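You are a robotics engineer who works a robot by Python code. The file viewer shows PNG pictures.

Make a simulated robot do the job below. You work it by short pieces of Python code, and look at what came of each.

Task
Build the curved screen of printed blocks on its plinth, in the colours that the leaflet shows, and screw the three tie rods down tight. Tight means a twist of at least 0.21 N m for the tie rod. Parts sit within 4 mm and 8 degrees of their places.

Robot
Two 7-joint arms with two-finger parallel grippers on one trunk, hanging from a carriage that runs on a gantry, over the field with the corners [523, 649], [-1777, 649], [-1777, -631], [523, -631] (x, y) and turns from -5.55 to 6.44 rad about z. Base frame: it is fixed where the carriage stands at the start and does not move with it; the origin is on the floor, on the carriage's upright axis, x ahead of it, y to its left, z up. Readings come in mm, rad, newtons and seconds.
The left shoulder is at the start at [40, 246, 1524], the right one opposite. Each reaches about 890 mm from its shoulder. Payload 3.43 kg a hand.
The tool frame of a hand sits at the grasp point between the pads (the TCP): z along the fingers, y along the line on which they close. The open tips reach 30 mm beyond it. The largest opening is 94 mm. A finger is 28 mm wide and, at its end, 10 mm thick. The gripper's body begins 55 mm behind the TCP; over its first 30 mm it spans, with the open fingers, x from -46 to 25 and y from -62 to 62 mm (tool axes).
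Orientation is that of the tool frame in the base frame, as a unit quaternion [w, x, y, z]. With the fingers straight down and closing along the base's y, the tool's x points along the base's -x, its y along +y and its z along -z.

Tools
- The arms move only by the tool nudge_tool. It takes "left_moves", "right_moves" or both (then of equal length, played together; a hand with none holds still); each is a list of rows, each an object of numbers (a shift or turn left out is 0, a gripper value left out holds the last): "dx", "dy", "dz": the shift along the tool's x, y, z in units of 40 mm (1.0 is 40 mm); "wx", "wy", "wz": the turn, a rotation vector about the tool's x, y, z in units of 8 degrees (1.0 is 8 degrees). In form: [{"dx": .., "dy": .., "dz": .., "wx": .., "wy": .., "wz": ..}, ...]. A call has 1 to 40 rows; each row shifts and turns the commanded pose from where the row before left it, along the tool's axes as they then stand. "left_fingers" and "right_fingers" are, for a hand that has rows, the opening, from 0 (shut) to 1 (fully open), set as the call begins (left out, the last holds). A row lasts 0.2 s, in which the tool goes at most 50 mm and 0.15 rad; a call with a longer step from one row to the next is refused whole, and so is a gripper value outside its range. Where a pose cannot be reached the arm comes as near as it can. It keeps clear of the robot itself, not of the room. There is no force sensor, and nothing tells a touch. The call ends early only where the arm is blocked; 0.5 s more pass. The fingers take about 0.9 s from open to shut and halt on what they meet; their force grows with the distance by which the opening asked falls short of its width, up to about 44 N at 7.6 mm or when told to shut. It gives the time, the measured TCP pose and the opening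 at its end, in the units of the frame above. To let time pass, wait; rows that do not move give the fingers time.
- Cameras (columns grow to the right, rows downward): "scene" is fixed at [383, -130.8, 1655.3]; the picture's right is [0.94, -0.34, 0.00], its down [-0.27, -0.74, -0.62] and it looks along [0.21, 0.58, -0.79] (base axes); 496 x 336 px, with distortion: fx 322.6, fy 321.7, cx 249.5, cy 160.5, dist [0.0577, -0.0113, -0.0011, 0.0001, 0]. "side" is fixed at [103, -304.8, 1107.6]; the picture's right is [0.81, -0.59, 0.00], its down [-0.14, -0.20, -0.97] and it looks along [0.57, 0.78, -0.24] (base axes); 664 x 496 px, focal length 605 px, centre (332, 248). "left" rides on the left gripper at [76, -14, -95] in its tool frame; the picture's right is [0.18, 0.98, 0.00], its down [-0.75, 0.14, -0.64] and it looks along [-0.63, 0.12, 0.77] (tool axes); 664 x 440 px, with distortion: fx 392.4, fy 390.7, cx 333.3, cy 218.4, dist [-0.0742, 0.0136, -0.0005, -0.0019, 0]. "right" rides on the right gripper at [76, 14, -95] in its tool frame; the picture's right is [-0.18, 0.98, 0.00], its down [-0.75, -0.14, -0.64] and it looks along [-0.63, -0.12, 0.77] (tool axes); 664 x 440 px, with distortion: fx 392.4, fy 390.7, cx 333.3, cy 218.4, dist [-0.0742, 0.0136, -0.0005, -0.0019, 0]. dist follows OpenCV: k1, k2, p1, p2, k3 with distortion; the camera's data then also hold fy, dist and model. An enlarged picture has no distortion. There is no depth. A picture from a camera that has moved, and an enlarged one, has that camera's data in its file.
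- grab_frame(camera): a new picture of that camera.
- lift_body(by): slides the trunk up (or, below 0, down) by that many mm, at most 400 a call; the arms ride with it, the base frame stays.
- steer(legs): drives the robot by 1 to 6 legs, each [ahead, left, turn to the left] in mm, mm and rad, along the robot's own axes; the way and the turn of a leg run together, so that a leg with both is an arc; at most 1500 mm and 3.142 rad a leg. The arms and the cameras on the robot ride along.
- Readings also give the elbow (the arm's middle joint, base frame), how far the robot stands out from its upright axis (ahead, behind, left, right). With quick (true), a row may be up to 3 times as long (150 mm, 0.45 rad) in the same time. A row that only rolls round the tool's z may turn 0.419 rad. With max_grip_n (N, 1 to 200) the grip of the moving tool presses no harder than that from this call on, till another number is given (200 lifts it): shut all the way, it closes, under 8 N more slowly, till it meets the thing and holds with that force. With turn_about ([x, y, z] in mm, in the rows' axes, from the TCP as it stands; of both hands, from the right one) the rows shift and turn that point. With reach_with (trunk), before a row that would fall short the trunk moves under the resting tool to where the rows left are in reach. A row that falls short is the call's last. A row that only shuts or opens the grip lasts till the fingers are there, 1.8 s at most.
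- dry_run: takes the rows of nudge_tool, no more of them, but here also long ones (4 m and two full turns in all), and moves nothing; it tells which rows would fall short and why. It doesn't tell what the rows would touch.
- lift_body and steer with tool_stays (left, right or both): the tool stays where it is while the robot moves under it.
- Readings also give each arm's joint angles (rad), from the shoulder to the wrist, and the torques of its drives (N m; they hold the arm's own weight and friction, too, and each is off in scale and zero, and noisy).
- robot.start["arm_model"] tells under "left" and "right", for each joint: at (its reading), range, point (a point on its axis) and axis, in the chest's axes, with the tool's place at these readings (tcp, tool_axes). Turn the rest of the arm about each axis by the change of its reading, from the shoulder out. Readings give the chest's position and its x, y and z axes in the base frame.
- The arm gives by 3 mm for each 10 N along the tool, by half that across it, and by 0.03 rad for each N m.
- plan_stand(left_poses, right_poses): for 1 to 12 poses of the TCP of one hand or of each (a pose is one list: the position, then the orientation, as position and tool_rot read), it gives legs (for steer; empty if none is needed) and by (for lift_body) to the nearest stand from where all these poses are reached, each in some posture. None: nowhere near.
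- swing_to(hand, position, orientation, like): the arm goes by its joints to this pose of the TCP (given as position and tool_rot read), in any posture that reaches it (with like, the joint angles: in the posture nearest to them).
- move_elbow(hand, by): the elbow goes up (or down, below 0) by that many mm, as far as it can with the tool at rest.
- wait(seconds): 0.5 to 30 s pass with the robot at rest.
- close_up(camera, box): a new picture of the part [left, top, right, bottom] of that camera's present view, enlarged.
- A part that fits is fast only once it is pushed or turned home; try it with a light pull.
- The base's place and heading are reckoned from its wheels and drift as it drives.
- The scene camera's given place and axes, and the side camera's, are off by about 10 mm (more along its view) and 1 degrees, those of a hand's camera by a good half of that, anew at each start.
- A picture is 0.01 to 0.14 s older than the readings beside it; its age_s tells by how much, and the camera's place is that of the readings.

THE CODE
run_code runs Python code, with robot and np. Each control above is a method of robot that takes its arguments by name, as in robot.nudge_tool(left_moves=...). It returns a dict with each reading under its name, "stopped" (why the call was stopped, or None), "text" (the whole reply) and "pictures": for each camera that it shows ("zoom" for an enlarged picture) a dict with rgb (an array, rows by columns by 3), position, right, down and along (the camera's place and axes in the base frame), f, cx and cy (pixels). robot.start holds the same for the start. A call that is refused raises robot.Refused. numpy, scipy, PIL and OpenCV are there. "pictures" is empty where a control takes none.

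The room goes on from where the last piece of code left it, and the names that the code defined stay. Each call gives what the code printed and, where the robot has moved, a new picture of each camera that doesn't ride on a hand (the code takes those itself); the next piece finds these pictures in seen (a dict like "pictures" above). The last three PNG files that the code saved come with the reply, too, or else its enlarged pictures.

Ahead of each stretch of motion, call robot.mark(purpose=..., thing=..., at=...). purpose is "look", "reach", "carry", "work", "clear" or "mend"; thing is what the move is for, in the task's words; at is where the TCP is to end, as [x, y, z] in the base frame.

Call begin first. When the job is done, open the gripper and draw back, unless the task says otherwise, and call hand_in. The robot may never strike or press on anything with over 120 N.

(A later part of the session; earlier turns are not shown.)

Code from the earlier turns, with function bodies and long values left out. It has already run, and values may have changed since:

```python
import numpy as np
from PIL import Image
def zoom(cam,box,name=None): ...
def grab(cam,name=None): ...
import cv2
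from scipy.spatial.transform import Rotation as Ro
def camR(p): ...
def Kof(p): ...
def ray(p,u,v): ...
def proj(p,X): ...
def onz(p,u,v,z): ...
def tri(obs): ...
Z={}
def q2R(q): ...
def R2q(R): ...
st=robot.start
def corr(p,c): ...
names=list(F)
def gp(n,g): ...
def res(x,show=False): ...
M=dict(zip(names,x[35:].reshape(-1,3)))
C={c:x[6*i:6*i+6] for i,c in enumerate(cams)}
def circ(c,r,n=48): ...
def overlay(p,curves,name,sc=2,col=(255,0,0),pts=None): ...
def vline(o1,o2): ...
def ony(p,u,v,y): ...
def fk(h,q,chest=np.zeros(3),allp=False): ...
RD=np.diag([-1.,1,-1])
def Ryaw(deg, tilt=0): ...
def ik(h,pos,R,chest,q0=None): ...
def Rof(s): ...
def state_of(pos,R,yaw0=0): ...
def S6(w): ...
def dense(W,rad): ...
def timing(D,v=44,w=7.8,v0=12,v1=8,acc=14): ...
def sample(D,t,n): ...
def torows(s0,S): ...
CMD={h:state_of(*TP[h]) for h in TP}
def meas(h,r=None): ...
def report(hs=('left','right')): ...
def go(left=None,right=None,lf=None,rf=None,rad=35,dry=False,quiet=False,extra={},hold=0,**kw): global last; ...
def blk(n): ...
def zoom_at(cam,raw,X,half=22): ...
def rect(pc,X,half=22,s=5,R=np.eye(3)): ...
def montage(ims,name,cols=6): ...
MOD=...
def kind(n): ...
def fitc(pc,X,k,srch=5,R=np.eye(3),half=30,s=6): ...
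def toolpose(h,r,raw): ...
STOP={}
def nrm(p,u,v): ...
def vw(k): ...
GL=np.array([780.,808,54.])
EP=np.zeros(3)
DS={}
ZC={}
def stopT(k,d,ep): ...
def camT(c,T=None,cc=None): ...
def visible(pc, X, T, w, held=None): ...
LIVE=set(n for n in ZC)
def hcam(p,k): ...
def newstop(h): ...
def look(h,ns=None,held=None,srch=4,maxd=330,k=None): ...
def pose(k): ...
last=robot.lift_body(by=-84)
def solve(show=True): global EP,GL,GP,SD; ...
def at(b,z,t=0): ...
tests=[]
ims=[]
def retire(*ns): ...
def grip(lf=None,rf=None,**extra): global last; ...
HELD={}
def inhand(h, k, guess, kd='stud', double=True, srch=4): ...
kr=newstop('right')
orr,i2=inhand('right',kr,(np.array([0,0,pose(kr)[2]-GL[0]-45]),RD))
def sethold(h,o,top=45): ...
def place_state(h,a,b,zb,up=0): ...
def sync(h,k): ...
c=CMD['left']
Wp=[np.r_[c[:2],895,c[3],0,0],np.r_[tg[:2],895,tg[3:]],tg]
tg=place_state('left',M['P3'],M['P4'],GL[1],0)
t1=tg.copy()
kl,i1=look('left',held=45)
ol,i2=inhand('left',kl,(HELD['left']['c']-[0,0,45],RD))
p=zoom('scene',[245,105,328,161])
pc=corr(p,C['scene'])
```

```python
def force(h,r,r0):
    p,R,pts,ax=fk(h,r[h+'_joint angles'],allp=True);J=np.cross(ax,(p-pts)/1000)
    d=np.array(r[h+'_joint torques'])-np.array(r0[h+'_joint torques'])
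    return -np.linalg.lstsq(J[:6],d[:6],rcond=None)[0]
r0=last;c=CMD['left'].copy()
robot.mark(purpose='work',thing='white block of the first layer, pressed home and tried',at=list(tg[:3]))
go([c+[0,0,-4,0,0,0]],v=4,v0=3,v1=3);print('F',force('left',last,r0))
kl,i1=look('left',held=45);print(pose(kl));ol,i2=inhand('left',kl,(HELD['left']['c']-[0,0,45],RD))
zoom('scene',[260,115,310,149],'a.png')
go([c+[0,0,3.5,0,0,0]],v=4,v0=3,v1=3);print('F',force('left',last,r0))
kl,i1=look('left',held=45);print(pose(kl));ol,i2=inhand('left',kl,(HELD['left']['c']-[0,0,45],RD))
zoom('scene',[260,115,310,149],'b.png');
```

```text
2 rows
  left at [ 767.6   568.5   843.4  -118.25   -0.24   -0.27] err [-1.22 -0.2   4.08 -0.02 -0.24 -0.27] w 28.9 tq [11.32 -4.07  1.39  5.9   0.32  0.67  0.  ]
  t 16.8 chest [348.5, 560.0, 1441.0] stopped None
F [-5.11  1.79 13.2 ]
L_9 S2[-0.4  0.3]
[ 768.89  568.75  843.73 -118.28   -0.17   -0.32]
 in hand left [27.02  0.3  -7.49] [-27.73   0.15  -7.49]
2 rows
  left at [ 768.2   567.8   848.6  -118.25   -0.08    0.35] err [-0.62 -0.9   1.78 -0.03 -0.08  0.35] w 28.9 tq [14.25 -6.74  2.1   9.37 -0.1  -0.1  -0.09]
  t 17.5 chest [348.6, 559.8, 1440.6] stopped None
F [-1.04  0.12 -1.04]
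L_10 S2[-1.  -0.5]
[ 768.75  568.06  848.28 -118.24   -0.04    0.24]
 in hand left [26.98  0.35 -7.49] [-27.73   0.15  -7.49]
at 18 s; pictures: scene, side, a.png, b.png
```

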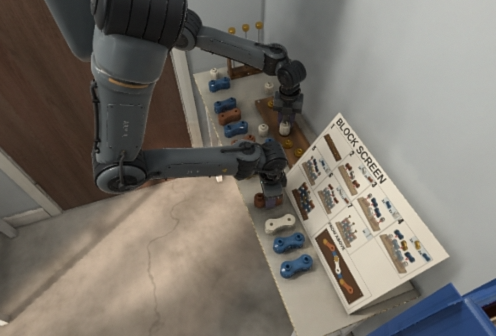

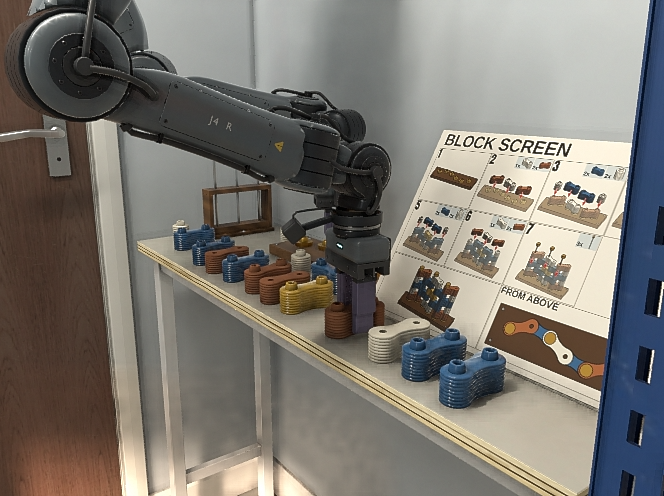

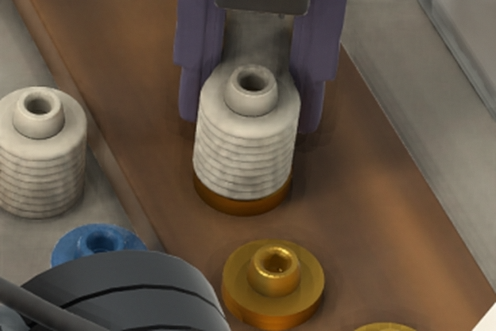

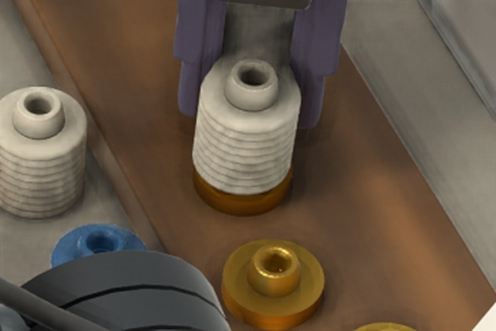

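```python
def boxpts(x,y,z,st=7):
    g=[np.linspace(a,b,max(2,int(abs(b-a)/st)+1)) for a,b in(x,y,z)];Q=np.array(np.meshgrid(*g)).reshape(3,-1).T
    m=np.zeros(len(Q),bool)
    for j in range(3):m|=(Q[:,j]==g[j][0])|(Q[:,j]==g[j][-1])
    return Q[m]
def handpts(h,w,held=None):
    s=-14 if h=='left' else 14;L=[]
    for g in(1,-1):L+=[boxpts((-13.5,13.5),(g*w/2,g*(w/2+10)),(0,30),5),boxpts((-16,16),(g*w/2,g*(w/2+16)),(-55,0),8)]
    L+=[boxpts((-25,25),(-50,50),(-110,-55),12),boxpts((-46,-25),(-18,18),(-96,-56),12),boxpts((62,106),(s-23,s+23),(-128,-94),12),boxpts((-38,38),(-38,38),(-140,-110),19),boxpts((-52,52),(-52,52),(-235,-150),26)]
    if held is not None:L.append(held)
    return np.vstack(L)
def heldpts(h,double=True,Rb=np.eye(3)):
    c=HELD[h]['c'];Q=np.vstack([circ([x,0,z],18,16) for x in((-27,27) if double else(0,)) for z in(0,-18,-36)]);return c+Q@Rb.T
def sbox(Q,lo,hi):
    d=np.maximum(np.array(lo)-Q,Q-np.array(hi));return np.linalg.norm(np.maximum(d,0),axis=1)+np.minimum(d.max(1),0)
def scyl(Q,c,r,z0,z1):
    d=np.c_[np.linalg.norm(Q[:,:2]-c[:2],axis=1)-r,np.maximum(z0-Q[:,2],Q[:,2]-z1)];return np.linalg.norm(np.maximum(d,0),axis=1)+np.minimum(d.max(1),0)
TOP=np.zeros(7,int) # layers standing on each post
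RODS={'K1','K2','K3'};RODIN=[]
def obst(Q,skip=()):
    o={'wall':870-Q[:,0],'far':1050-Q[:,1],'table':Q[:,2]-GL[0],'plinth':sbox(Q,[711,394,770],[819,742,GL[1]-6]),'rack':sbox(Q,[678,922,770],[830,968,891])}
    u=np.array([152,0,260.]);u/=np.linalg.norm(u);q=Q-[668,0,779];o['leaflet']=sbox(np.c_[q@u,q[:,1],q@[-u[2],0,u[0]]],[0,-52,-150],[302,374,0])
    for n in LIVE:
        if n in names and n[0]!='P' and n.rstrip('ab') not in skip:
            d=scyl(Q,M[n],18,770,GL[0]+36)
            if kind(n)=='stud':d=np.minimum(d,scyl(Q,M[n],9,770,GL[0]+45))
            if n[-1]=='a':d=np.minimum(d,scyl(Q,blk(n[:-1]),14,770,GL[0]+36))
            o[n]=d
    for i in range(1,7):
        if i in skip:continue
        X=M['P%d'%i];z=GL[1]+36*TOP[i];o['post%d'%i]=np.minimum(scyl(Q,X,18,770,z),scyl(Q,X,9,770,z+(9 if TOP[i]<5 else 0)))
        if i in RODIN:o['knob%d'%i]=scyl(Q,X,14,770,z+28)
    for n in RODS:
        if n not in skip:o[n]=np.minimum(scyl(Q,M[n],4,770,989),scyl(Q,M[n],14,970,990))
    return o
def clear(h,W,w,held=None,skip=(),rad=35,s0=None,n=4):
    D=dense([CMD[h] if s0 is None else s0]+list(W),rad);t=timing(D);S=sample(D,t,max(6,int(t[-1]*3)));H=handpts(h,w,held);best={}
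    for i,s in enumerate(S):
        for k,d in obst(s[:3]+H@Rof(s).T,skip).items():
            if k not in best or d.min()<best[k][0]:best[k]=(d.min(),i/(len(S)-1))
    b=sorted(best.items(),key=lambda z:z[1][0]);print(' clear',h,', '.join('%s %.0f@%.2f'%(k,*v) for k,v in b[:n]));return b[0][1][0]
robot.mark(purpose='carry',thing='white block of the first layer',at=list(tg[:3]))
go([c+[0,0,-1,0,0,0]],v=5,v0=4,v1=4)
TOP[3]=TOP[4]=1
for k in('L_8','L_9','L_10'):STOP[k]['sg']=1
solve(False)
s4=M['S4'];Rg=Ryaw(0,20);gs4=np.r_[np.r_[s4[:2],GL[0]+28]-Rg@[0,0,13],0,20,0];print(gs4)
Wp=[np.r_[c[:2],905,c[3],0,0],np.r_[800,650,905,-15,17,0],gs4+[-4,0,62,0,0,0]]
clear('left',Wp,54);clear('left',[gs4],54,s0=Wp[-1],skip=['S4'],n=6);go(Wp,dry=True)
```

```text
1 rows
  left at [ 769.5   568.3   844.4  -118.25   -0.12    0.2 ] err [ 0.68 -0.4   2.08 -0.03 -0.12  0.2 ] w 28.9 tq [13.03 -5.28  1.86  8.37 -0.02  0.24 -0.05]
  t 18.1 chest [348.6, 559.9, 1440.8] stopped None
chi2 102.4 obs 142 levels [778.57 806.87  54.07]
[837.8  665.17 818.78   0.    20.     0.  ]
 clear left post3 12@0.00, post4 12@0.00, wall 12@1.00, plinth 16@0.00
 clear left table 7@1.00, wall 8@1.00, plinth 10@1.00, post2 14@1.00, post3 21@1.00, post1 34@1.00
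19 rows: every row is in reach
at 18 s; pictures: scene, side
```

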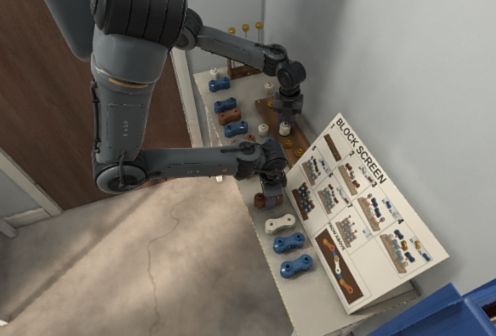

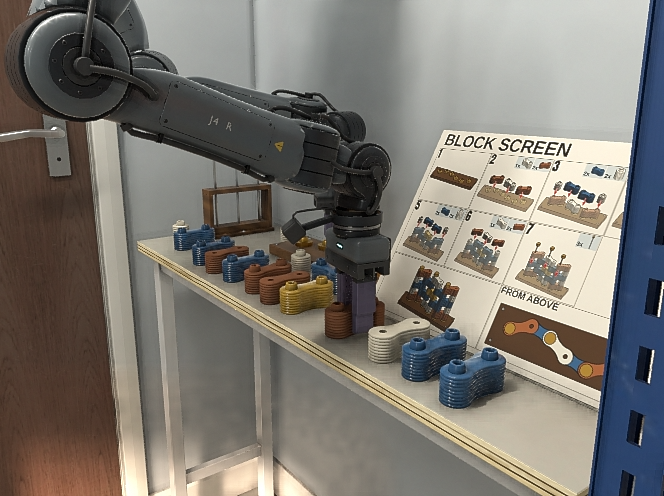

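```python
def addpt(post,layer):
    n=('S' if layer<5 else 'TC')+'%d_%d'%(post,layer)
    if post and layer>1:LIVE.discard('S%d_%d'%(post,layer-1))
    LIVE.discard('P%d'%post);z=36*layer+(9 if layer<5 else 0)
    M[n]=np.r_[M['P%d'%post][:2],GL[1]+z];ZC[n]=(1,z);LIVE.add(n);TOP[post]=layer;return n
def kind(n): return 'post' if n[0]=='P' else 'cap' if n[1:2]=='C' else 'stud'
robot.mark(purpose='clear',thing='white block of the first layer',at=list(Wp[0][:3]))
grip(lf=54)
robot.mark(purpose='reach',thing='round white block by the wall',at=list(gs4[:3]))
go(Wp)
kl,i1=look('left');solve();print(pose(kl),M['S4'])
Image.fromarray(Z[kl]['rgb']).save('a.png');montage(i1,'c.png')
zoom('scene',[245,75,345,150],'b.png');
```

```text
left at [ 769.8   568.6   843.5  -118.25   -0.12    0.2 ] err [ 0.98 -0.1   1.18 -0.03 -0.12  0.2 ] w 54.1 tq [13.32 -6.62  1.88  9.16 -0.13 -0.06 -0.06]
  t 19.1 chest [348.6, 559.8, 1440.7] stopped None
19 rows
  left at [834.3  664.2  880.2    0.12  19.92   0.02] err [ 0.5  -0.97 -0.58  0.12 -0.08  0.02] w 54.1 tq [11.61 -3.82  1.1   9.41 -0.09  0.41 -0.1 ]
  t 23.4 chest [348.6, 559.8, 1440.7] stopped None
L_11 S4[1.1 1.2]
chi2 103.1 obs 143 levels [779.03 807.37  54.08]
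  scene [ 0.87  0.25 -0.37] [  4.12   6.48 -15.72] sd [1.8  1.78 1.7 ]
  side [ 0.51 -0.1   0.03] [4.12 3.21 5.65] sd [1.12 1.64 1.17]
  left [0.53 0.23 0.39] [ 0.32  5.57 -1.93] sd [0.17 1.07 1.24]
  right [-0.11  0.    0.04] [-0.7   3.23  5.62] sd [0.15 1.07 1.24]
[833.72 664.59 880.9    0.14  19.94  -0.01] [843.1  666.29 824.03]
at 23 s; pictures: scene, side, a.png, c.png, b.png
```

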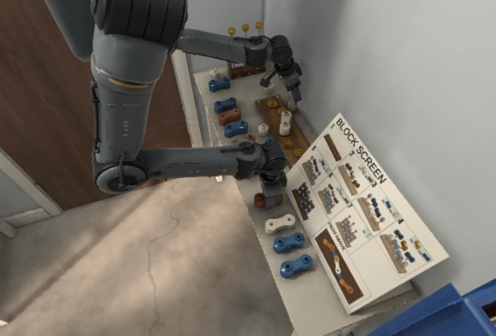

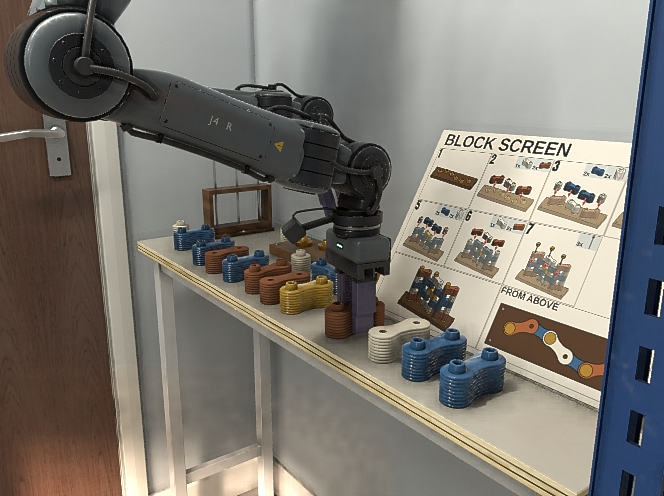

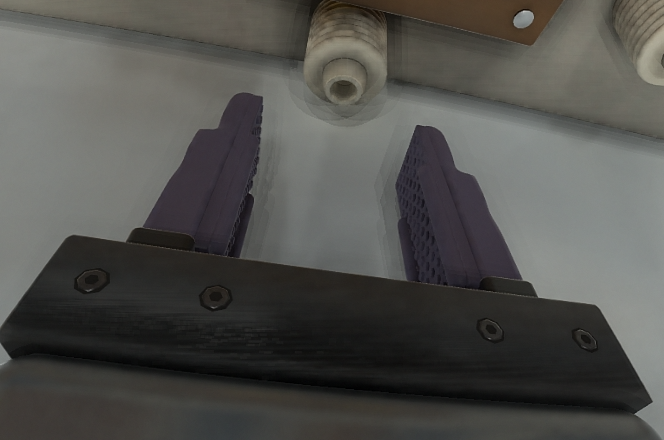

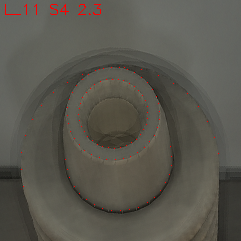

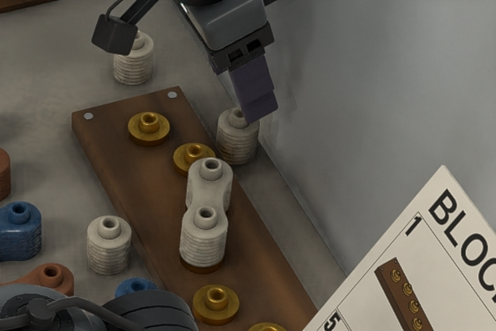

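```python
addpt(3,1);addpt(4,1)
sync('left',kl);s4=M['S4'];gs4=np.r_[np.r_[s4[:2],GL[0]+28]-Rg@[0,0,13],0,20,0]
clear('left',[gs4],54,skip=['S4'])
go([gs4+[-1,0,30,0,0,0],gs4],v=22)
retire('S4');grip(lf=0)
kl=newstop('left');T=stopT(kl,np.zeros(6),EP);print(pose(kl))
g=T[1].T@(np.r_[s4[:2],GL[0]+45]-T[0]);RbL=T[1].T
ol,i2=inhand('left',kl,(g,RbL),double=False);print(g);montage(i2,'c.png');Image.fromarray(Z[kl]['rgb']).save('a.png')
```

```text
clear left wall 7@1.00, table 7@1.00, plinth 11@1.00, post2 15@1.00
4 rows
  left at [839.1  666.6  819.1    0.12  19.92   0.02] err [ 0.45  0.31 -0.14  0.12 -0.08  0.02] w 54.1 tq [11.01 -3.4   0.92  9.27 -0.09  0.2  -0.09]
  t 24.7 chest [348.6, 559.9, 1440.7] stopped None
  left at [839.1  667.7  819.3    0.    19.92  -0.  ] err [ 0.45  1.41  0.06  0.   -0.08 -0.  ] w 34.9 tq [11.73 -4.18  0.65  9.36 -0.02  0.33 -0.04]
  t 25.8 chest [348.6, 559.8, 1440.7] stopped None
[838.54 667.59 820.14  -0.01  19.95  -0.01]
 in hand left [-6.97 -0.05 -1.6 ]
[-5.61 -1.3  -2.1 ]
at 26 s; pictures: scene, side, c.png, a.png
```

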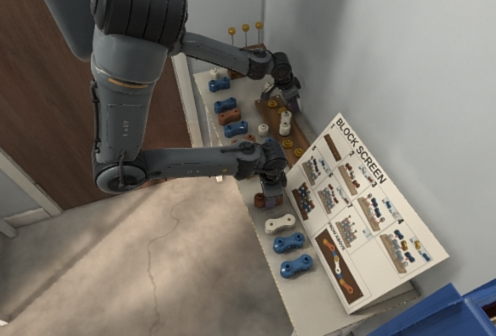

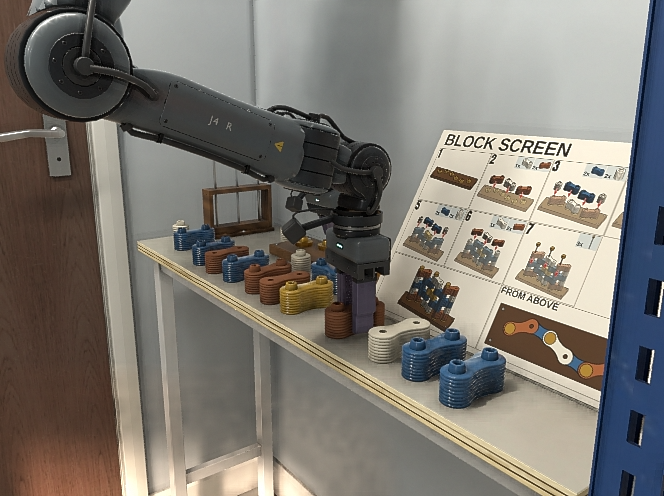

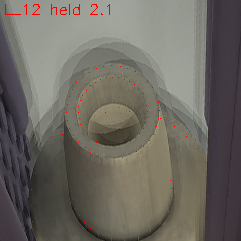

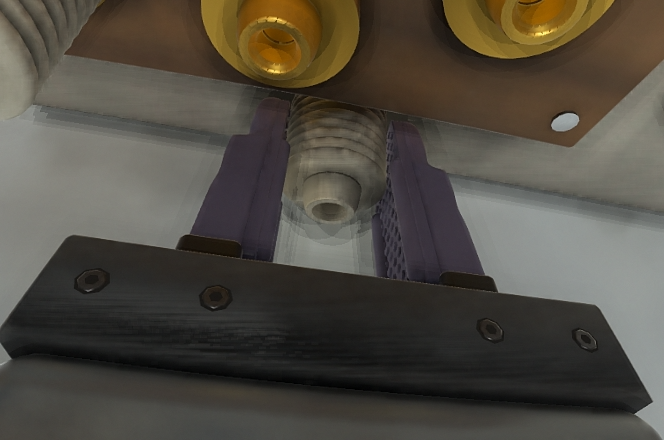

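```python
kl,i1=look('left',['P1','P2'],k=kl);solve(False);montage(i1,'c.png')
HELD['left']=dict(c=np.array([9.6,-.05,39.4]),ang=0);hpL=heldpts('left',False,Ro.from_euler('y',20,degrees=True).as_matrix())
print(hpL[:16].mean(0),hpL[-16:].mean(0))
c=CMD['left'];WLp=[np.r_[c[0]-3,c[1],900,0,20,0],[650,820,905,-12,20,0]]
clear('left',WLp,35,hpL)
tg=place_state('right',M['P5'],M['P6'],GL[1],20);c=CMD['right']
WRp=[np.r_[c[0],c[1]+5,890,c[3],0,0],[660,440,892,-45,0,0],np.r_[tg[:2],890,tg[3:]],tg]
clear('right',WRp,29,heldpts('right'))
from scipy.spatial import cKDTree
def armpts(h,s,w=54):
    q,e=ik(h,s[:3],Rof(s),np.array(last['chest position']),last[h+'_joint angles']);pts=fk(h,q,np.array(last['chest position']),True)[2]
    return s[:3]+handpts(h,w)@Rof(s).T,np.linspace(pts[3],pts[5],12)
def apart(sl,sr):
    a,fa=armpts('left',S6(sl));b,fb=armpts('right',S6(sr));d=lambda p,q:cKDTree(p).query(q)[0].min()
    return min(d(a,b),d(a,fb)-55,d(fa,b)-55,d(fa,fb)-110)
def apart_path(WL,WR,rad=35):
    S={}
    for h,W in(('left',WL),('right',WR)):
        if W is None:S[h]=np.array([CMD[h]]*8)
        else:D=dense([CMD[h]]+list(W),rad);S[h]=sample(D,timing(D),8)
    d=[apart(a,b) for a,b in zip(S['left'],S['right'])];print(' hands apart',np.round(d));return min(d)
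apart_path(WLp,WRp);print(apart(WLp[-1],place_state('right',M['P1'],M['P2'],GL[1],30)))
go(WLp,WRp,dry=True)
```

```text
L_12 P2[0.4 1.1]
chi2 107.1 obs 144 levels [779.37 807.7   54.11]
[10.66 -0.05 39.02] [-1.66 -0.05  5.19]
 clear left table 4@0.00, plinth 5@0.07, wall 7@0.00, post2 17@0.00
 clear right table 4@0.00, post6 14@1.00, post5 14@1.00, post4 19@0.94
 hands apart [259. 239. 215. 195. 178. 176. 201. 217.]
70.5897951428384
12 rows: every row is in reach
at 26 s; pictures: scene, side, c.png
```

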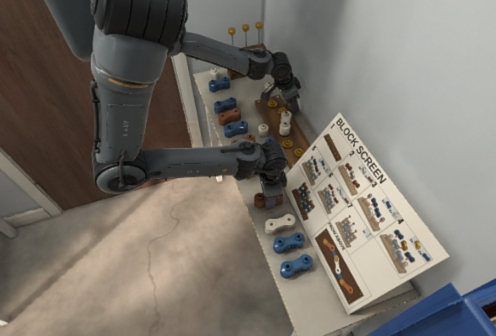

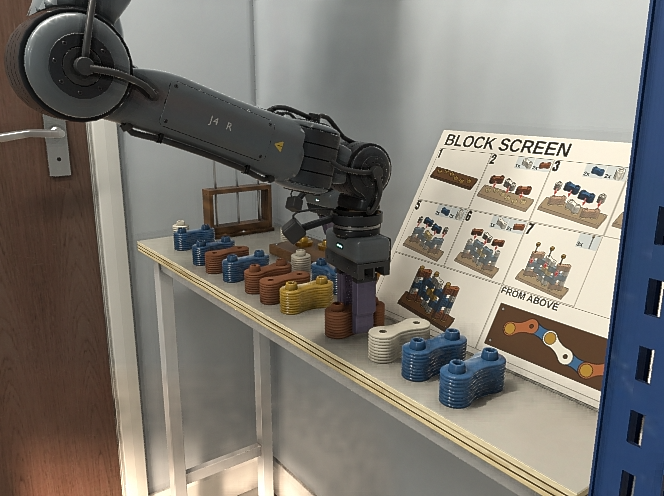

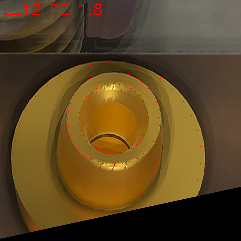

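```python
robot.mark(purpose='carry',thing='orange block of the first layer (round white block drawn back to wait)',at=list(place_state('right',M['P5'],M['P6'],GL[1])[:3]))
go(WLp,WRp)
kr,i1=look('right',held=45);kl,i3=look('left',held=20);solve();print(pose(kr),place_state('right',M['P5'],M['P6'],GL[1],20))
orr,i2=inhand('right',kr,(HELD['right']['c']-[0,0,45],RD));montage(i1+i2+i3,'c.png')
Image.fromarray(Z[kr]['rgb']).save('a.png')
def check(cam,posts,layer,name,up=0,half=50):
    X=np.mean([M['P%d'%i] for i in posts],0)+[0,0,36*layer-25];p=zoom_at(cam,st['pictures'][cam],X,half);pc=corr(p,C[cam])
    overlay(pc,[circ(np.r_[M['P%d'%i][:2],GL[1]+36*(layer-1)+up+d],r) for i in posts for d,r in((45,7.7),(34,18),(2,18))],name,sc=1 if cam=='side' else 2)
check('side',[5,6],1,'b.png',pose(kr)[2]-37.5-GL[1])
```

```text
12 rows
  left at [649.3  819.7  905.4  -11.9   19.67  -0.08] err [-0.7  -0.3   0.4   0.1  -0.33 -0.08] w 34.9 tq [ 0.5  -0.43 -0.01  9.51 -0.07  0.28 -0.08]
  right at [756.9  467.   865.5  -66.08   0.     0.  ] err [ 0.84  0.35  0.35 -0.19  0.    0.  ] w 29.1 tq [10.24 -5.05 -0.6   9.49  0.11 -0.16  0.03]
  t 28.7 chest [349.2, 559.7, 1438.9] stopped None
R_13 B4b[0.1 0.5]
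L_14 B1b[ 0.4 -1.9] P1[-0.1 -0.1]
chi2 119.7 obs 147 levels [780.65 808.84  54.07]
  scene [ 0.9   0.28 -0.36] [  4.65   4.89 -16.49] sd [1.78 1.61 1.47]
  side [ 0.54 -0.07  0.01] [4.44 1.26 5.86] sd [1.09 1.19 1.1 ]
  left [0.48 0.22 0.4 ] [ 0.3   6.69 -3.26] sd [0.16 0.79 0.85]
  right [-0.12 -0.03  0.06] [-0.74  4.33  4.32] sd [0.14 0.79 0.85]
[756.84 466.99 865.77 -66.03  -0.01  -0.05] [756.11 466.73 866.3  -65.86   0.     0.  ]
 in hand right [26.95  0.17 -7.54] [-28.75  -0.77  -7.54]
at 29 s; pictures: scene, side, c.png, a.png, b.png
```

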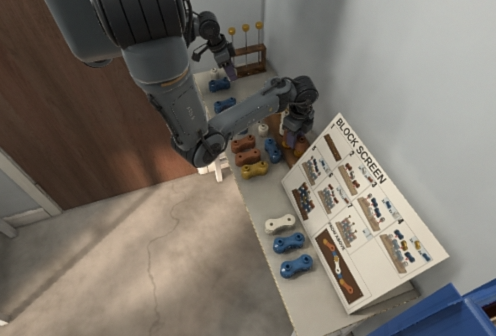

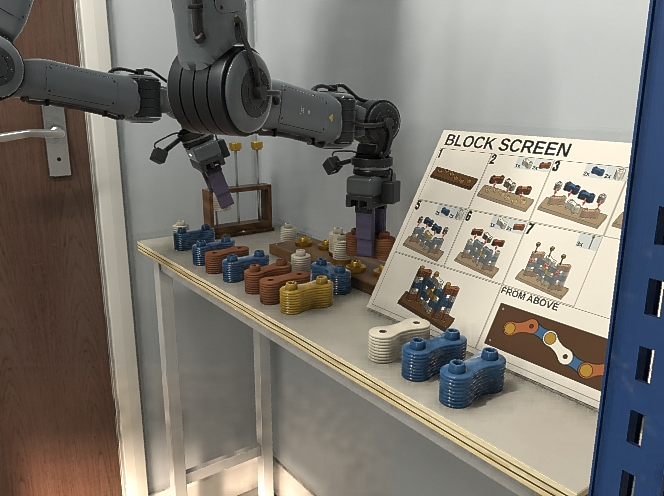

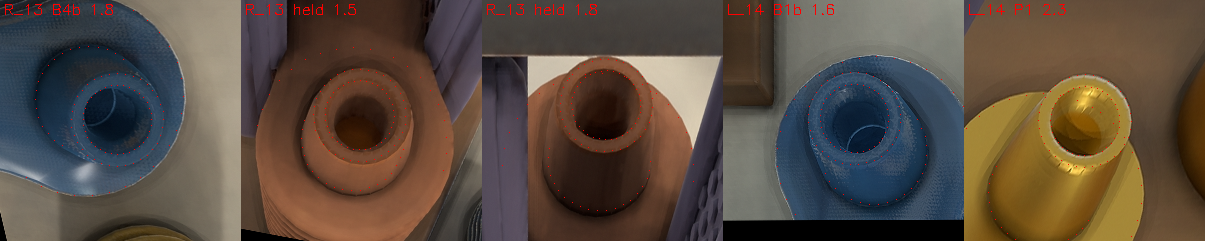

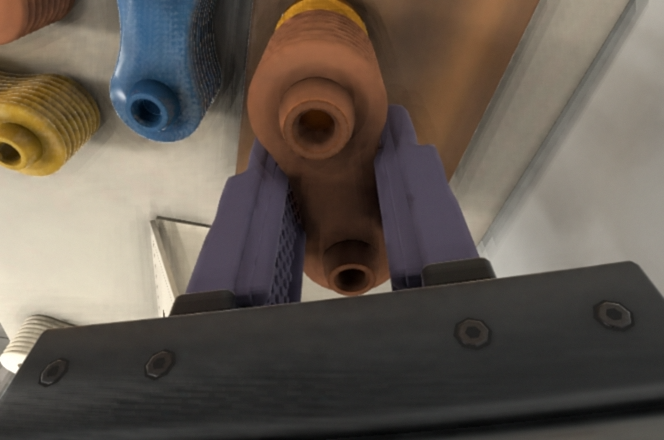

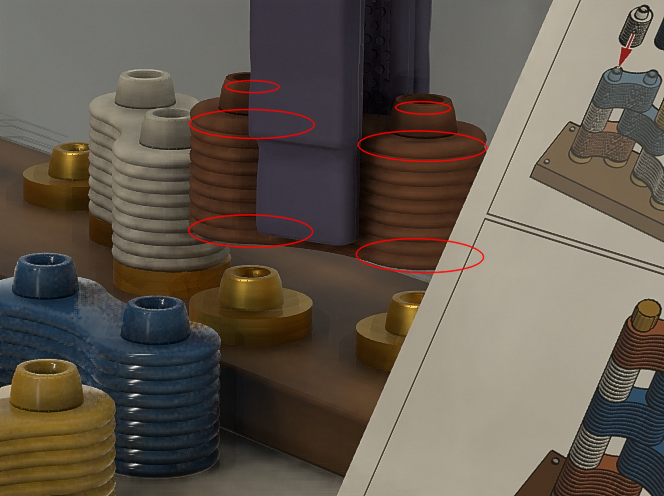

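```python
HELD['right']['zg']=815.6;HELD['left']['c']=np.array([9.6,-.05,39.4])
def seat(h,posts,layer,up=0,yaw=None):
    H=HELD[h];zb=GL[1]+36*(layer-1)
    if 'zg' in H:H['c'][2]=H['zg']-H.get('z0',0)-GL[0]
    if len(posts)==2:return place_state(h,M['P%d'%posts[0]],M['P%d'%posts[1]],zb,up)
    t=H.get('tilt',0);return np.r_[np.r_[M['P%d'%posts[0]][:2],zb+up]-Ryaw(yaw,t)@H['c'],yaw,t,0]
def quickpose(h):
    k=newstop(h);s=pose(k);del STOP[k];return s,Z[k]
def setdown(h,posts,layer,k,yaw=None,press=2.2):
    sync(h,k);tg=seat(h,posts,layer,0,yaw);r0=last;t1=tg.copy();t1[2]+=12
    go(**{h:[t1,tg-[0,0,press,0,0,0]]},v=8,v0=6,v1=4,rad=4,quiet=True)
    s,raw=quickpose(h);Image.fromarray(raw['rgb']).save('a.png')
    with np.printoptions(precision=1):print(' seated',h,'off',s-tg,'F',force(h,last,r0),'w',last[h+'_width'])
    return abs(s[2]-tg[2])<1.6
print(setdown('right',[5,6],1,kr));check('side',[5,6],1,'b.png')
```

```text
seated right off [-0.3  0.4  0.2 -0.1  0.1 -0.1] F [-3.4 -2.2  9.6] w 29.1
True
at 30 s; pictures: scene, side, a.png, b.png
```

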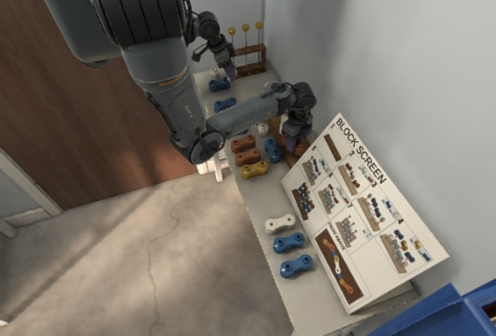

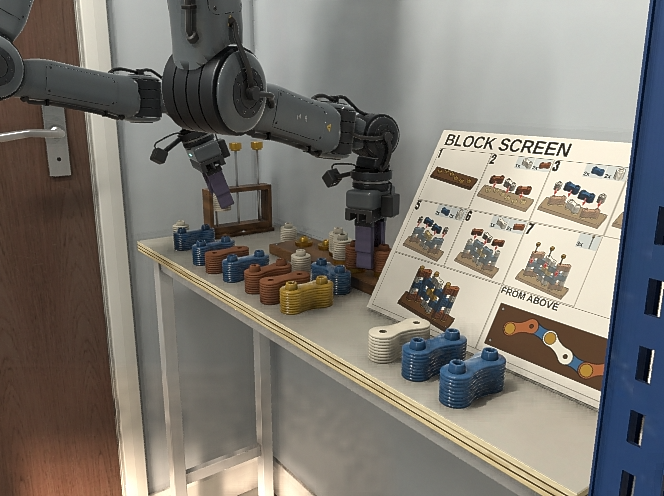

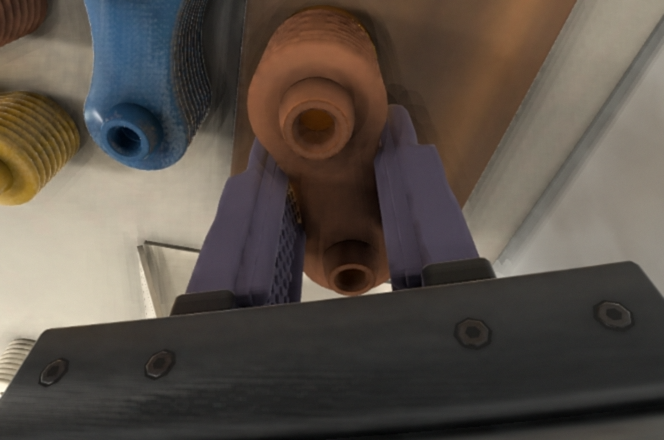

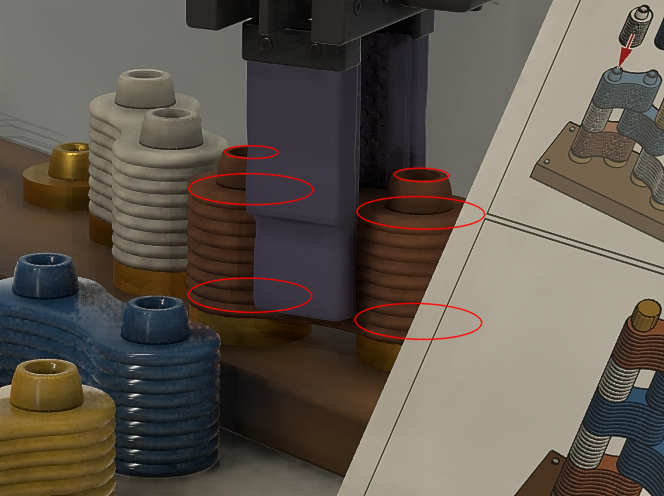

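```python
def gstate(n,yaw=None,dz=0):
    b=blk(n)
    if yaw is not None:b[2]=yaw
    elif b[2]<-60:pass
    return np.array([b[0],b[1],GL[0]+37+dz,b[2],0,0])
def reachpath(h,g,zup=None,via=(),zin=895):
    c=CMD[h];zup=zup or max(c[2]+62,zin)
    return [np.r_[c[:2],zup,c[3:]]]+[S6(v) for v in via]+[np.r_[g[:2],zin,g[3:]],g]
def release(h,posts,layer,w,thing):
    robot.mark(purpose='clear',thing=thing,at=list(CMD[h][:3]+[0,0,60]))
    grip(**{h[0]+'f':w})
    for p in posts:addpt(p,layer)
def take(h,n,dz=0):
    ns=[m for m in(n,n+'a',n+'b') if m in M];double=len(ns)==2;kd=kind(ns[0]);top=45 if kd=='stud' else 36
    retire(*ns);grip(**{h[0]+'f':0})
    k,i1=look(h,held=45 if double else 20,maxd=260)
    if i1:solve(False)
    s=pose(k);o,i2=inhand(h,k,(np.array([0,0,s[2]-GL[0]-top]),RD),kd,double)
    if double and (abs(o[0][0]-o[1][0]-54.1)>1.0 or abs(o[0][1]-o[1][1])>.8):print(' far end doubtful: using the near end');o[1]=o[0]-[54.1,0,0]
    if double:o[1][0]=o[1][0]*.3+(o[0][0]-54.1)*.7
    sethold(h,o,top);HELD[h].update(zg=s[2],double=double,kd=kd,top=top);sync(h,k);montage(i2+i1,'c.png');Image.fromarray(Z[k]['rgb']).save('a.png')
release('right',[5,6],1,48,'orange block of the first layer')
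g=gstate('O1');Wp=reachpath('right',g)
if clear('right',Wp,48,skip=['O1'])>3:
    robot.mark(purpose='reach',thing='second orange block of the first layer',at=list(g[:3]))
    go(right=Wp);kr,i1=look('right');solve(False);print(pose(kr)-gstate('O1'));montage(i1,'c.png');Image.fromarray(Z[kr]['rgb']).save('a.png')
```

```text
right at [755.2  466.3  840.8  -65.51  -0.29   0.19] err [-0.91 -0.43 -0.79  0.35 -0.29  0.19] w 47.8 tq [ 9.27 -6.21 -0.57  9.14  0.03 -0.16 -0.03]
  t 30.7 chest [349.2, 559.6, 1438.8] stopped None
 clear right OC2b 5@1.00, OC2a 6@1.00, table 7@1.00, post6 8@0.00
14 rows
  right at [600.5  549.5  818.1    5.16  -0.23  -0.01] err [-1.44 -0.03  0.45 -0.12 -0.23 -0.01] w 47.8 tq [ 3.67 -5.39 -0.19  8.77  0.07 -0.05  0.03]
  t 33.9 chest [349.2, 559.7, 1438.9] stopped None
R_16 B3a[0.5 1.5] O1a[0.7 0.4] O1b[1.5 0.5] OC2a[-0.1 -0.8] Yb[ 1.4 -1.2]
chi2 128.8 obs 152 levels [780.71 808.93  54.07]
[-1.91 -0.13 -0.31 -0.14 -0.15 -0.04]
at 34 s; pictures: scene, side, c.png, a.png
```

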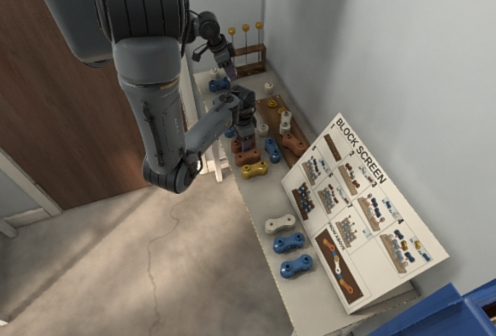

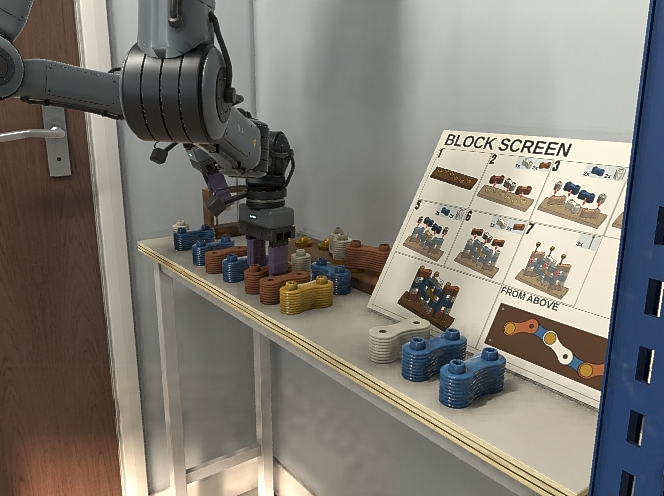

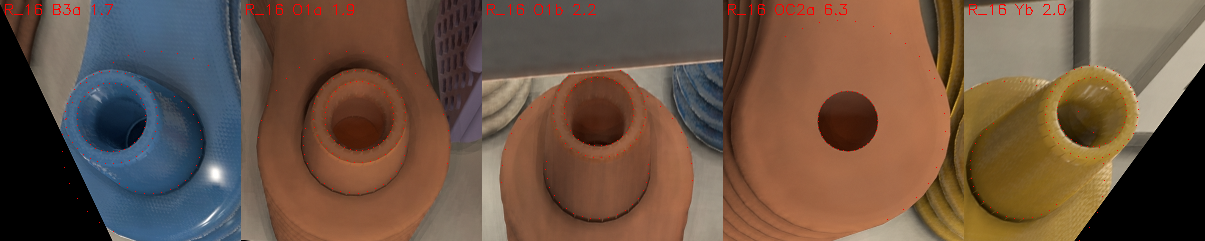

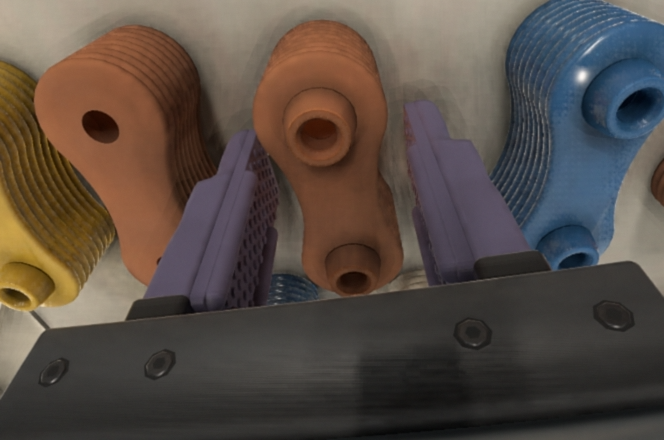

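```python
def take(h,n,kpre=None):
    ns=[m for m in(n,n+'a',n+'b') if m in M];double=len(ns)==2;kd=kind(ns[0]);top=45 if kd=='stud' else 36
    retire(*ns);grip(**{h[0]+'f':0})
    k=newstop(h)
    if kpre is not None: # the hand has not moved up or down: use the better height
        T=STOP[k]['T'];T[0][2]=pose(kpre)[2]*.75+T[0][2]*.25
    s=pose(k);o,i2=inhand(h,k,(np.array([0,0,s[2]-GL[0]-top]),RD),kd,double)
    if double and (abs(o[0][0]-o[1][0]-54.1)>1.2 or abs(o[0][1]-o[1][1])>.8):print(' far end doubtful: using the near end');o[1]=o[0]-[54.1,0,0]
    if double:o[1][0]=o[1][0]*.3+(o[0][0]-54.1)*.7
    sethold(h,o,top);HELD[h].update(zg=s[2],double=double,kd=kd,top=top);sync(h,k);del STOP[k]
    return i2
def carrypath(h,posts,layer,yaw=None,via=(),zc=None):
    tg=seat(h,posts,layer,20,yaw);c=CMD[h];hz=HELD[h]['c'][2]
    zc=zc or max(GL[0]+45+30,GL[1]+36*TOP.max()+9+18)+hz;zc=max(zc,tg[2]+18)
    return [np.r_[c[:2],min(zc,GL[0]+45+35+hz+25),c[3:]]]+[S6(v) for v in via]+[np.r_[tg[:2],zc,tg[3:]],tg]
def hoverlook(h,posts,layer,yaw=None,cam='side'):
    k,i1=look(h,held=45 if len(posts)==2 else 20,maxd=260);solve(False);d=pose(k)-seat(h,posts,layer,20,yaw)
    with np.printoptions(precision=1):print(' hover off',d)
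    Image.fromarray(Z[k]['rgb']).save('a.png');check(cam,posts,layer,'b.png',20+d[2]);return k,i1
i2=take('right','O1',kr)
Wp=carrypath('right',[1,2],1,via=[[690,610,905,-35]]);ok=clear('right',Wp,29,heldpts('right'));apart_path(None,Wp);go(right=Wp,dry=True)
montage(i2,'c.png')
```

```text
right at [600.4  549.4  818.2    5.62  -0.11  -0.12] err [-1.54 -0.13  0.55  0.33 -0.11 -0.12] w 29.3 tq [ 3.75 -5.56  0.01  8.77  0.07  0.02 -0.02]
  t 34.9 chest [349.2, 559.6, 1438.9] stopped None
 in hand right [25.   -0.   -8.15] [-29.5   -0.15  -8.15]
 held right {'c': array([-2.11, -0.07, 36.85]), 'ang': np.float64(0.15850876062752034)}
 clear right table 5@0.00, post1 14@1.00, post2 14@1.00, OC2b 15@0.00
 hands apart [144. 137. 117.  91.  54.  62.  69.  68.]
14 rows: right hand would fall short: row 10, 11, 12, 13, 14 (row 10: the arm would meet the robot's body; short by 26.0 mm and 0.122 rad; another posture of the arm reaches the last pose; with reach_with the robot looks for a place from which the rows are in reach)
at 35 s; pictures: scene, side, c.png
```

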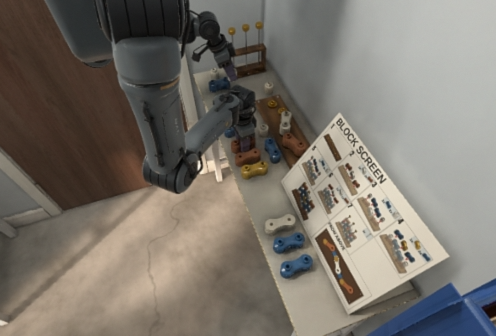

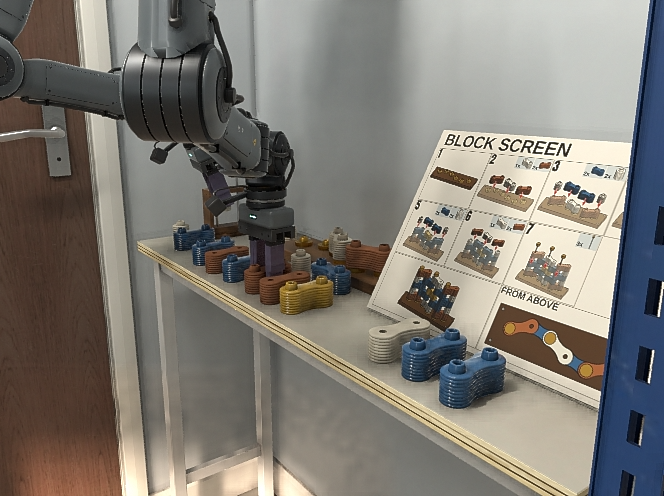

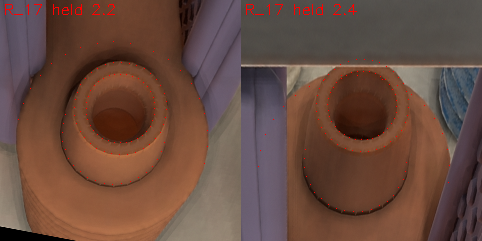

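```python
print(last['right_joint angles'],last['right_elbow'],last['left_joint angles'],last['left_elbow'])
print([np.round(w) for w in Wp])
print('left away');go([[600,880,920,0,20,0]],Wp,dry=True)
tg=Wp[-1];c=CMD['right']
for nm,W in{'low':[np.r_[c[:2],885,c[3:]],[700,640,885,-40],np.r_[tg[:2],885,tg[3:]],tg],
 'other way':[np.r_[c[:2],890,c[3:]],[700,640,890,60],[tg[0],tg[1],890,tg[3]+180],[tg[0],tg[1],tg[2],tg[3]+180]],
 'x first':[np.r_[c[:2],905,c[3:]],[750,580,910,-35],np.r_[tg[:2],905,tg[3:]],tg]}.items():
    print(nm);go(right=W,dry=True)
```

```text
[-0.154, 0.115, -0.829, 1.583, 0.195, -1.393, 0.546] [356.8, 297.3, 1100.4] [-0.541, -0.178, 0.262, 2.075, -0.417, -1.176, -0.115] [243.0, 753.0, 1138.5]
[array([599., 549., 909.,   6.,  -0.,  -0.]), array([690., 610., 905., -35.,   0.,   0.]), array([781., 672., 909., -66.,   0.,   0.]), array([781., 672., 866., -66.,   0.,   0.])]
left away
14 rows: right hand would fall short: row 10, 11, 12, 13, 14 (row 10: the arm would meet the robot's body; short by 26.0 mm and 0.122 rad; another posture of the arm reaches the last pose; with reach_with the robot looks for a place from which the rows are in reach)
low
13 rows: every row is in reach
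other way
18 rows: every row is in reach
x first
14 rows: right hand would fall short: row 9 (row 9: the arm would meet the robot's body; short by 7.0 mm and 0.035 rad; another posture of the arm reaches the last pose; with reach_with the robot looks for a place from which the rows are in reach)
at 35 s; pictures: scene, side
```

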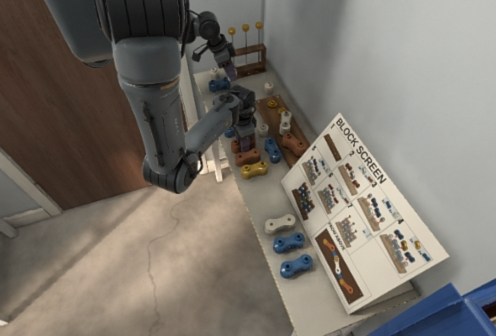

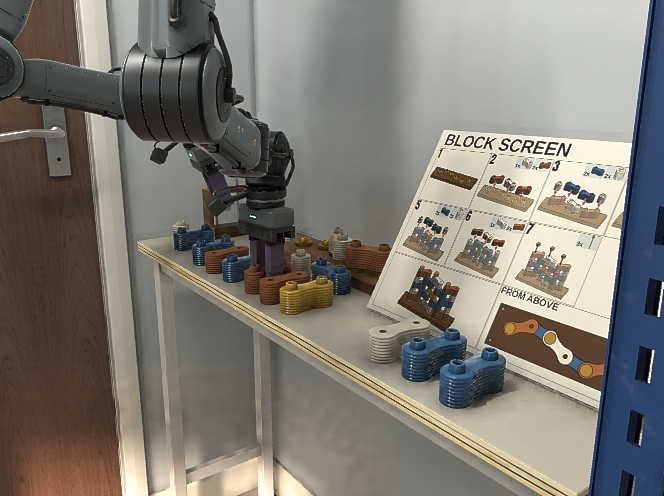

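```python
def dry(left=None,right=None,rad=35,**kw):
    W={h:w for h,w in(('left',left),('right',right)) if w is not None}
    D={h:dense([CMD[h]]+list(W[h]),rad) for h in W};T={h:timing(D[h],**kw) for h in W};n=max(1,max(int(np.ceil(T[h][-1])) for h in W))
    t=robot.dry_run(**{h+'_moves':torows(CMD[h],sample(D[h],T[h],n)) for h in W})['text']
    ok='fall short' not in t
    if not ok:print(' DRY',t)
    return ok
Wp=[np.r_[c[:2],885,c[3:]],[700,640,885,-40],np.r_[tg[:2],885,tg[3:]],tg]
if clear('right',Wp,29,heldpts('right'),n=6)>4 and apart_path(None,Wp)>40 and dry(right=Wp):
    robot.mark(purpose='carry',thing='second orange block of the first layer',at=list(seat('right',[1,2],1)[:3]))
    go(right=Wp);print(last['right_joint angles']);kr,i1=hoverlook('right',[1,2],1)
```

```text
clear right table 5@0.00, post3 10@0.76, post1 14@1.00, post2 14@1.00, OC2b 15@0.00, OC2a 16@0.00
 hands apart [145. 130. 112.  73.  35.  47.  61.  68.]
at 35 s; pictures: none, as the robot has not moved
```

```python
if dry(right=Wp):
    robot.mark(purpose='carry',thing='second orange block of the first layer',at=list(seat('right',[1,2],1)[:3]))
    go(right=Wp);print(last['right_joint angles']);kr,i1=hoverlook('right',[1,2],1)
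```

```text
13 rows
  right at [783.1  671.2  865.6  -66.33  -0.03   0.16] err [ 1.9  -0.9  -0.18 -0.37 -0.03  0.16] w 29.0 tq [ 16.92 -10.18   1.85   8.63   0.1   -0.01  -0.03]
  t 39.7 chest [349.1, 559.6, 1439.4] stopped None
[0.559, -0.257, -0.789, 0.75, -0.754, -1.236, 2.681]
R_18 S2[-0.5 -1.4]
chi2 131.1 obs 153 levels [780.83 809.08  54.05]
 hover off [ 1.9 -0.8 -0.2 -0.2 -0.1  0.1]
at 40 s; pictures: scene, side, a.png, b.png
```

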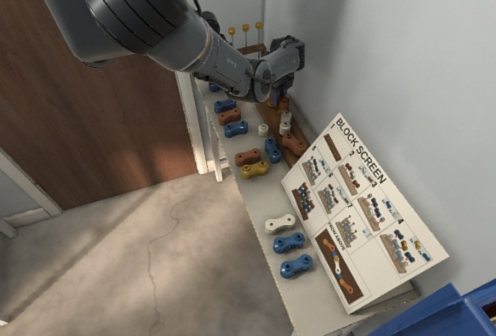

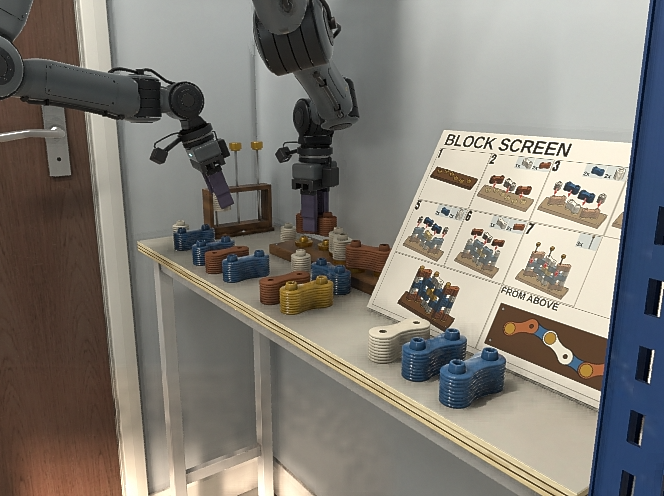

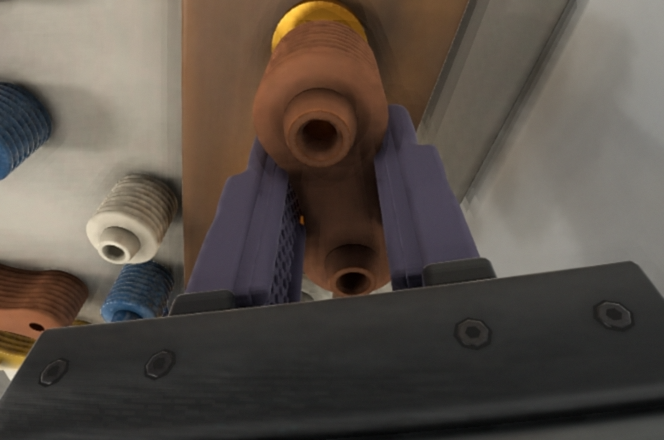

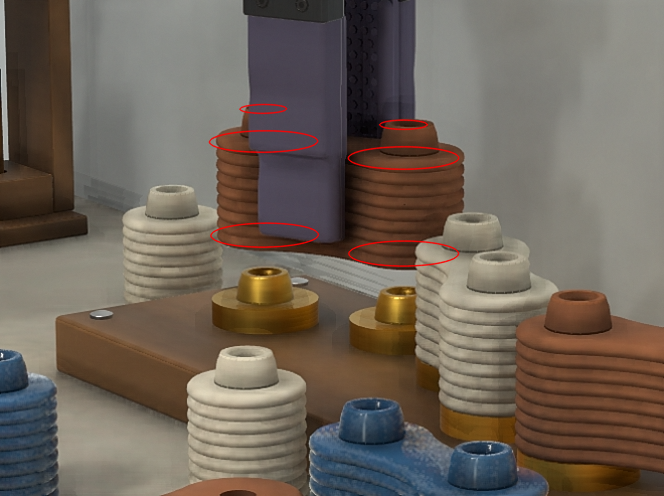

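```python
print(setdown('right',[1,2],1,kr));check('side',[1,2],1,'b.png')
```

```text
seated right off [ 0.4 -0.8 -0.6 -0.1 -0.  -0. ] F [-1.6 -1.7  5.8] w 28.9
True
at 41 s; pictures: scene, side, a.png, b.png
```

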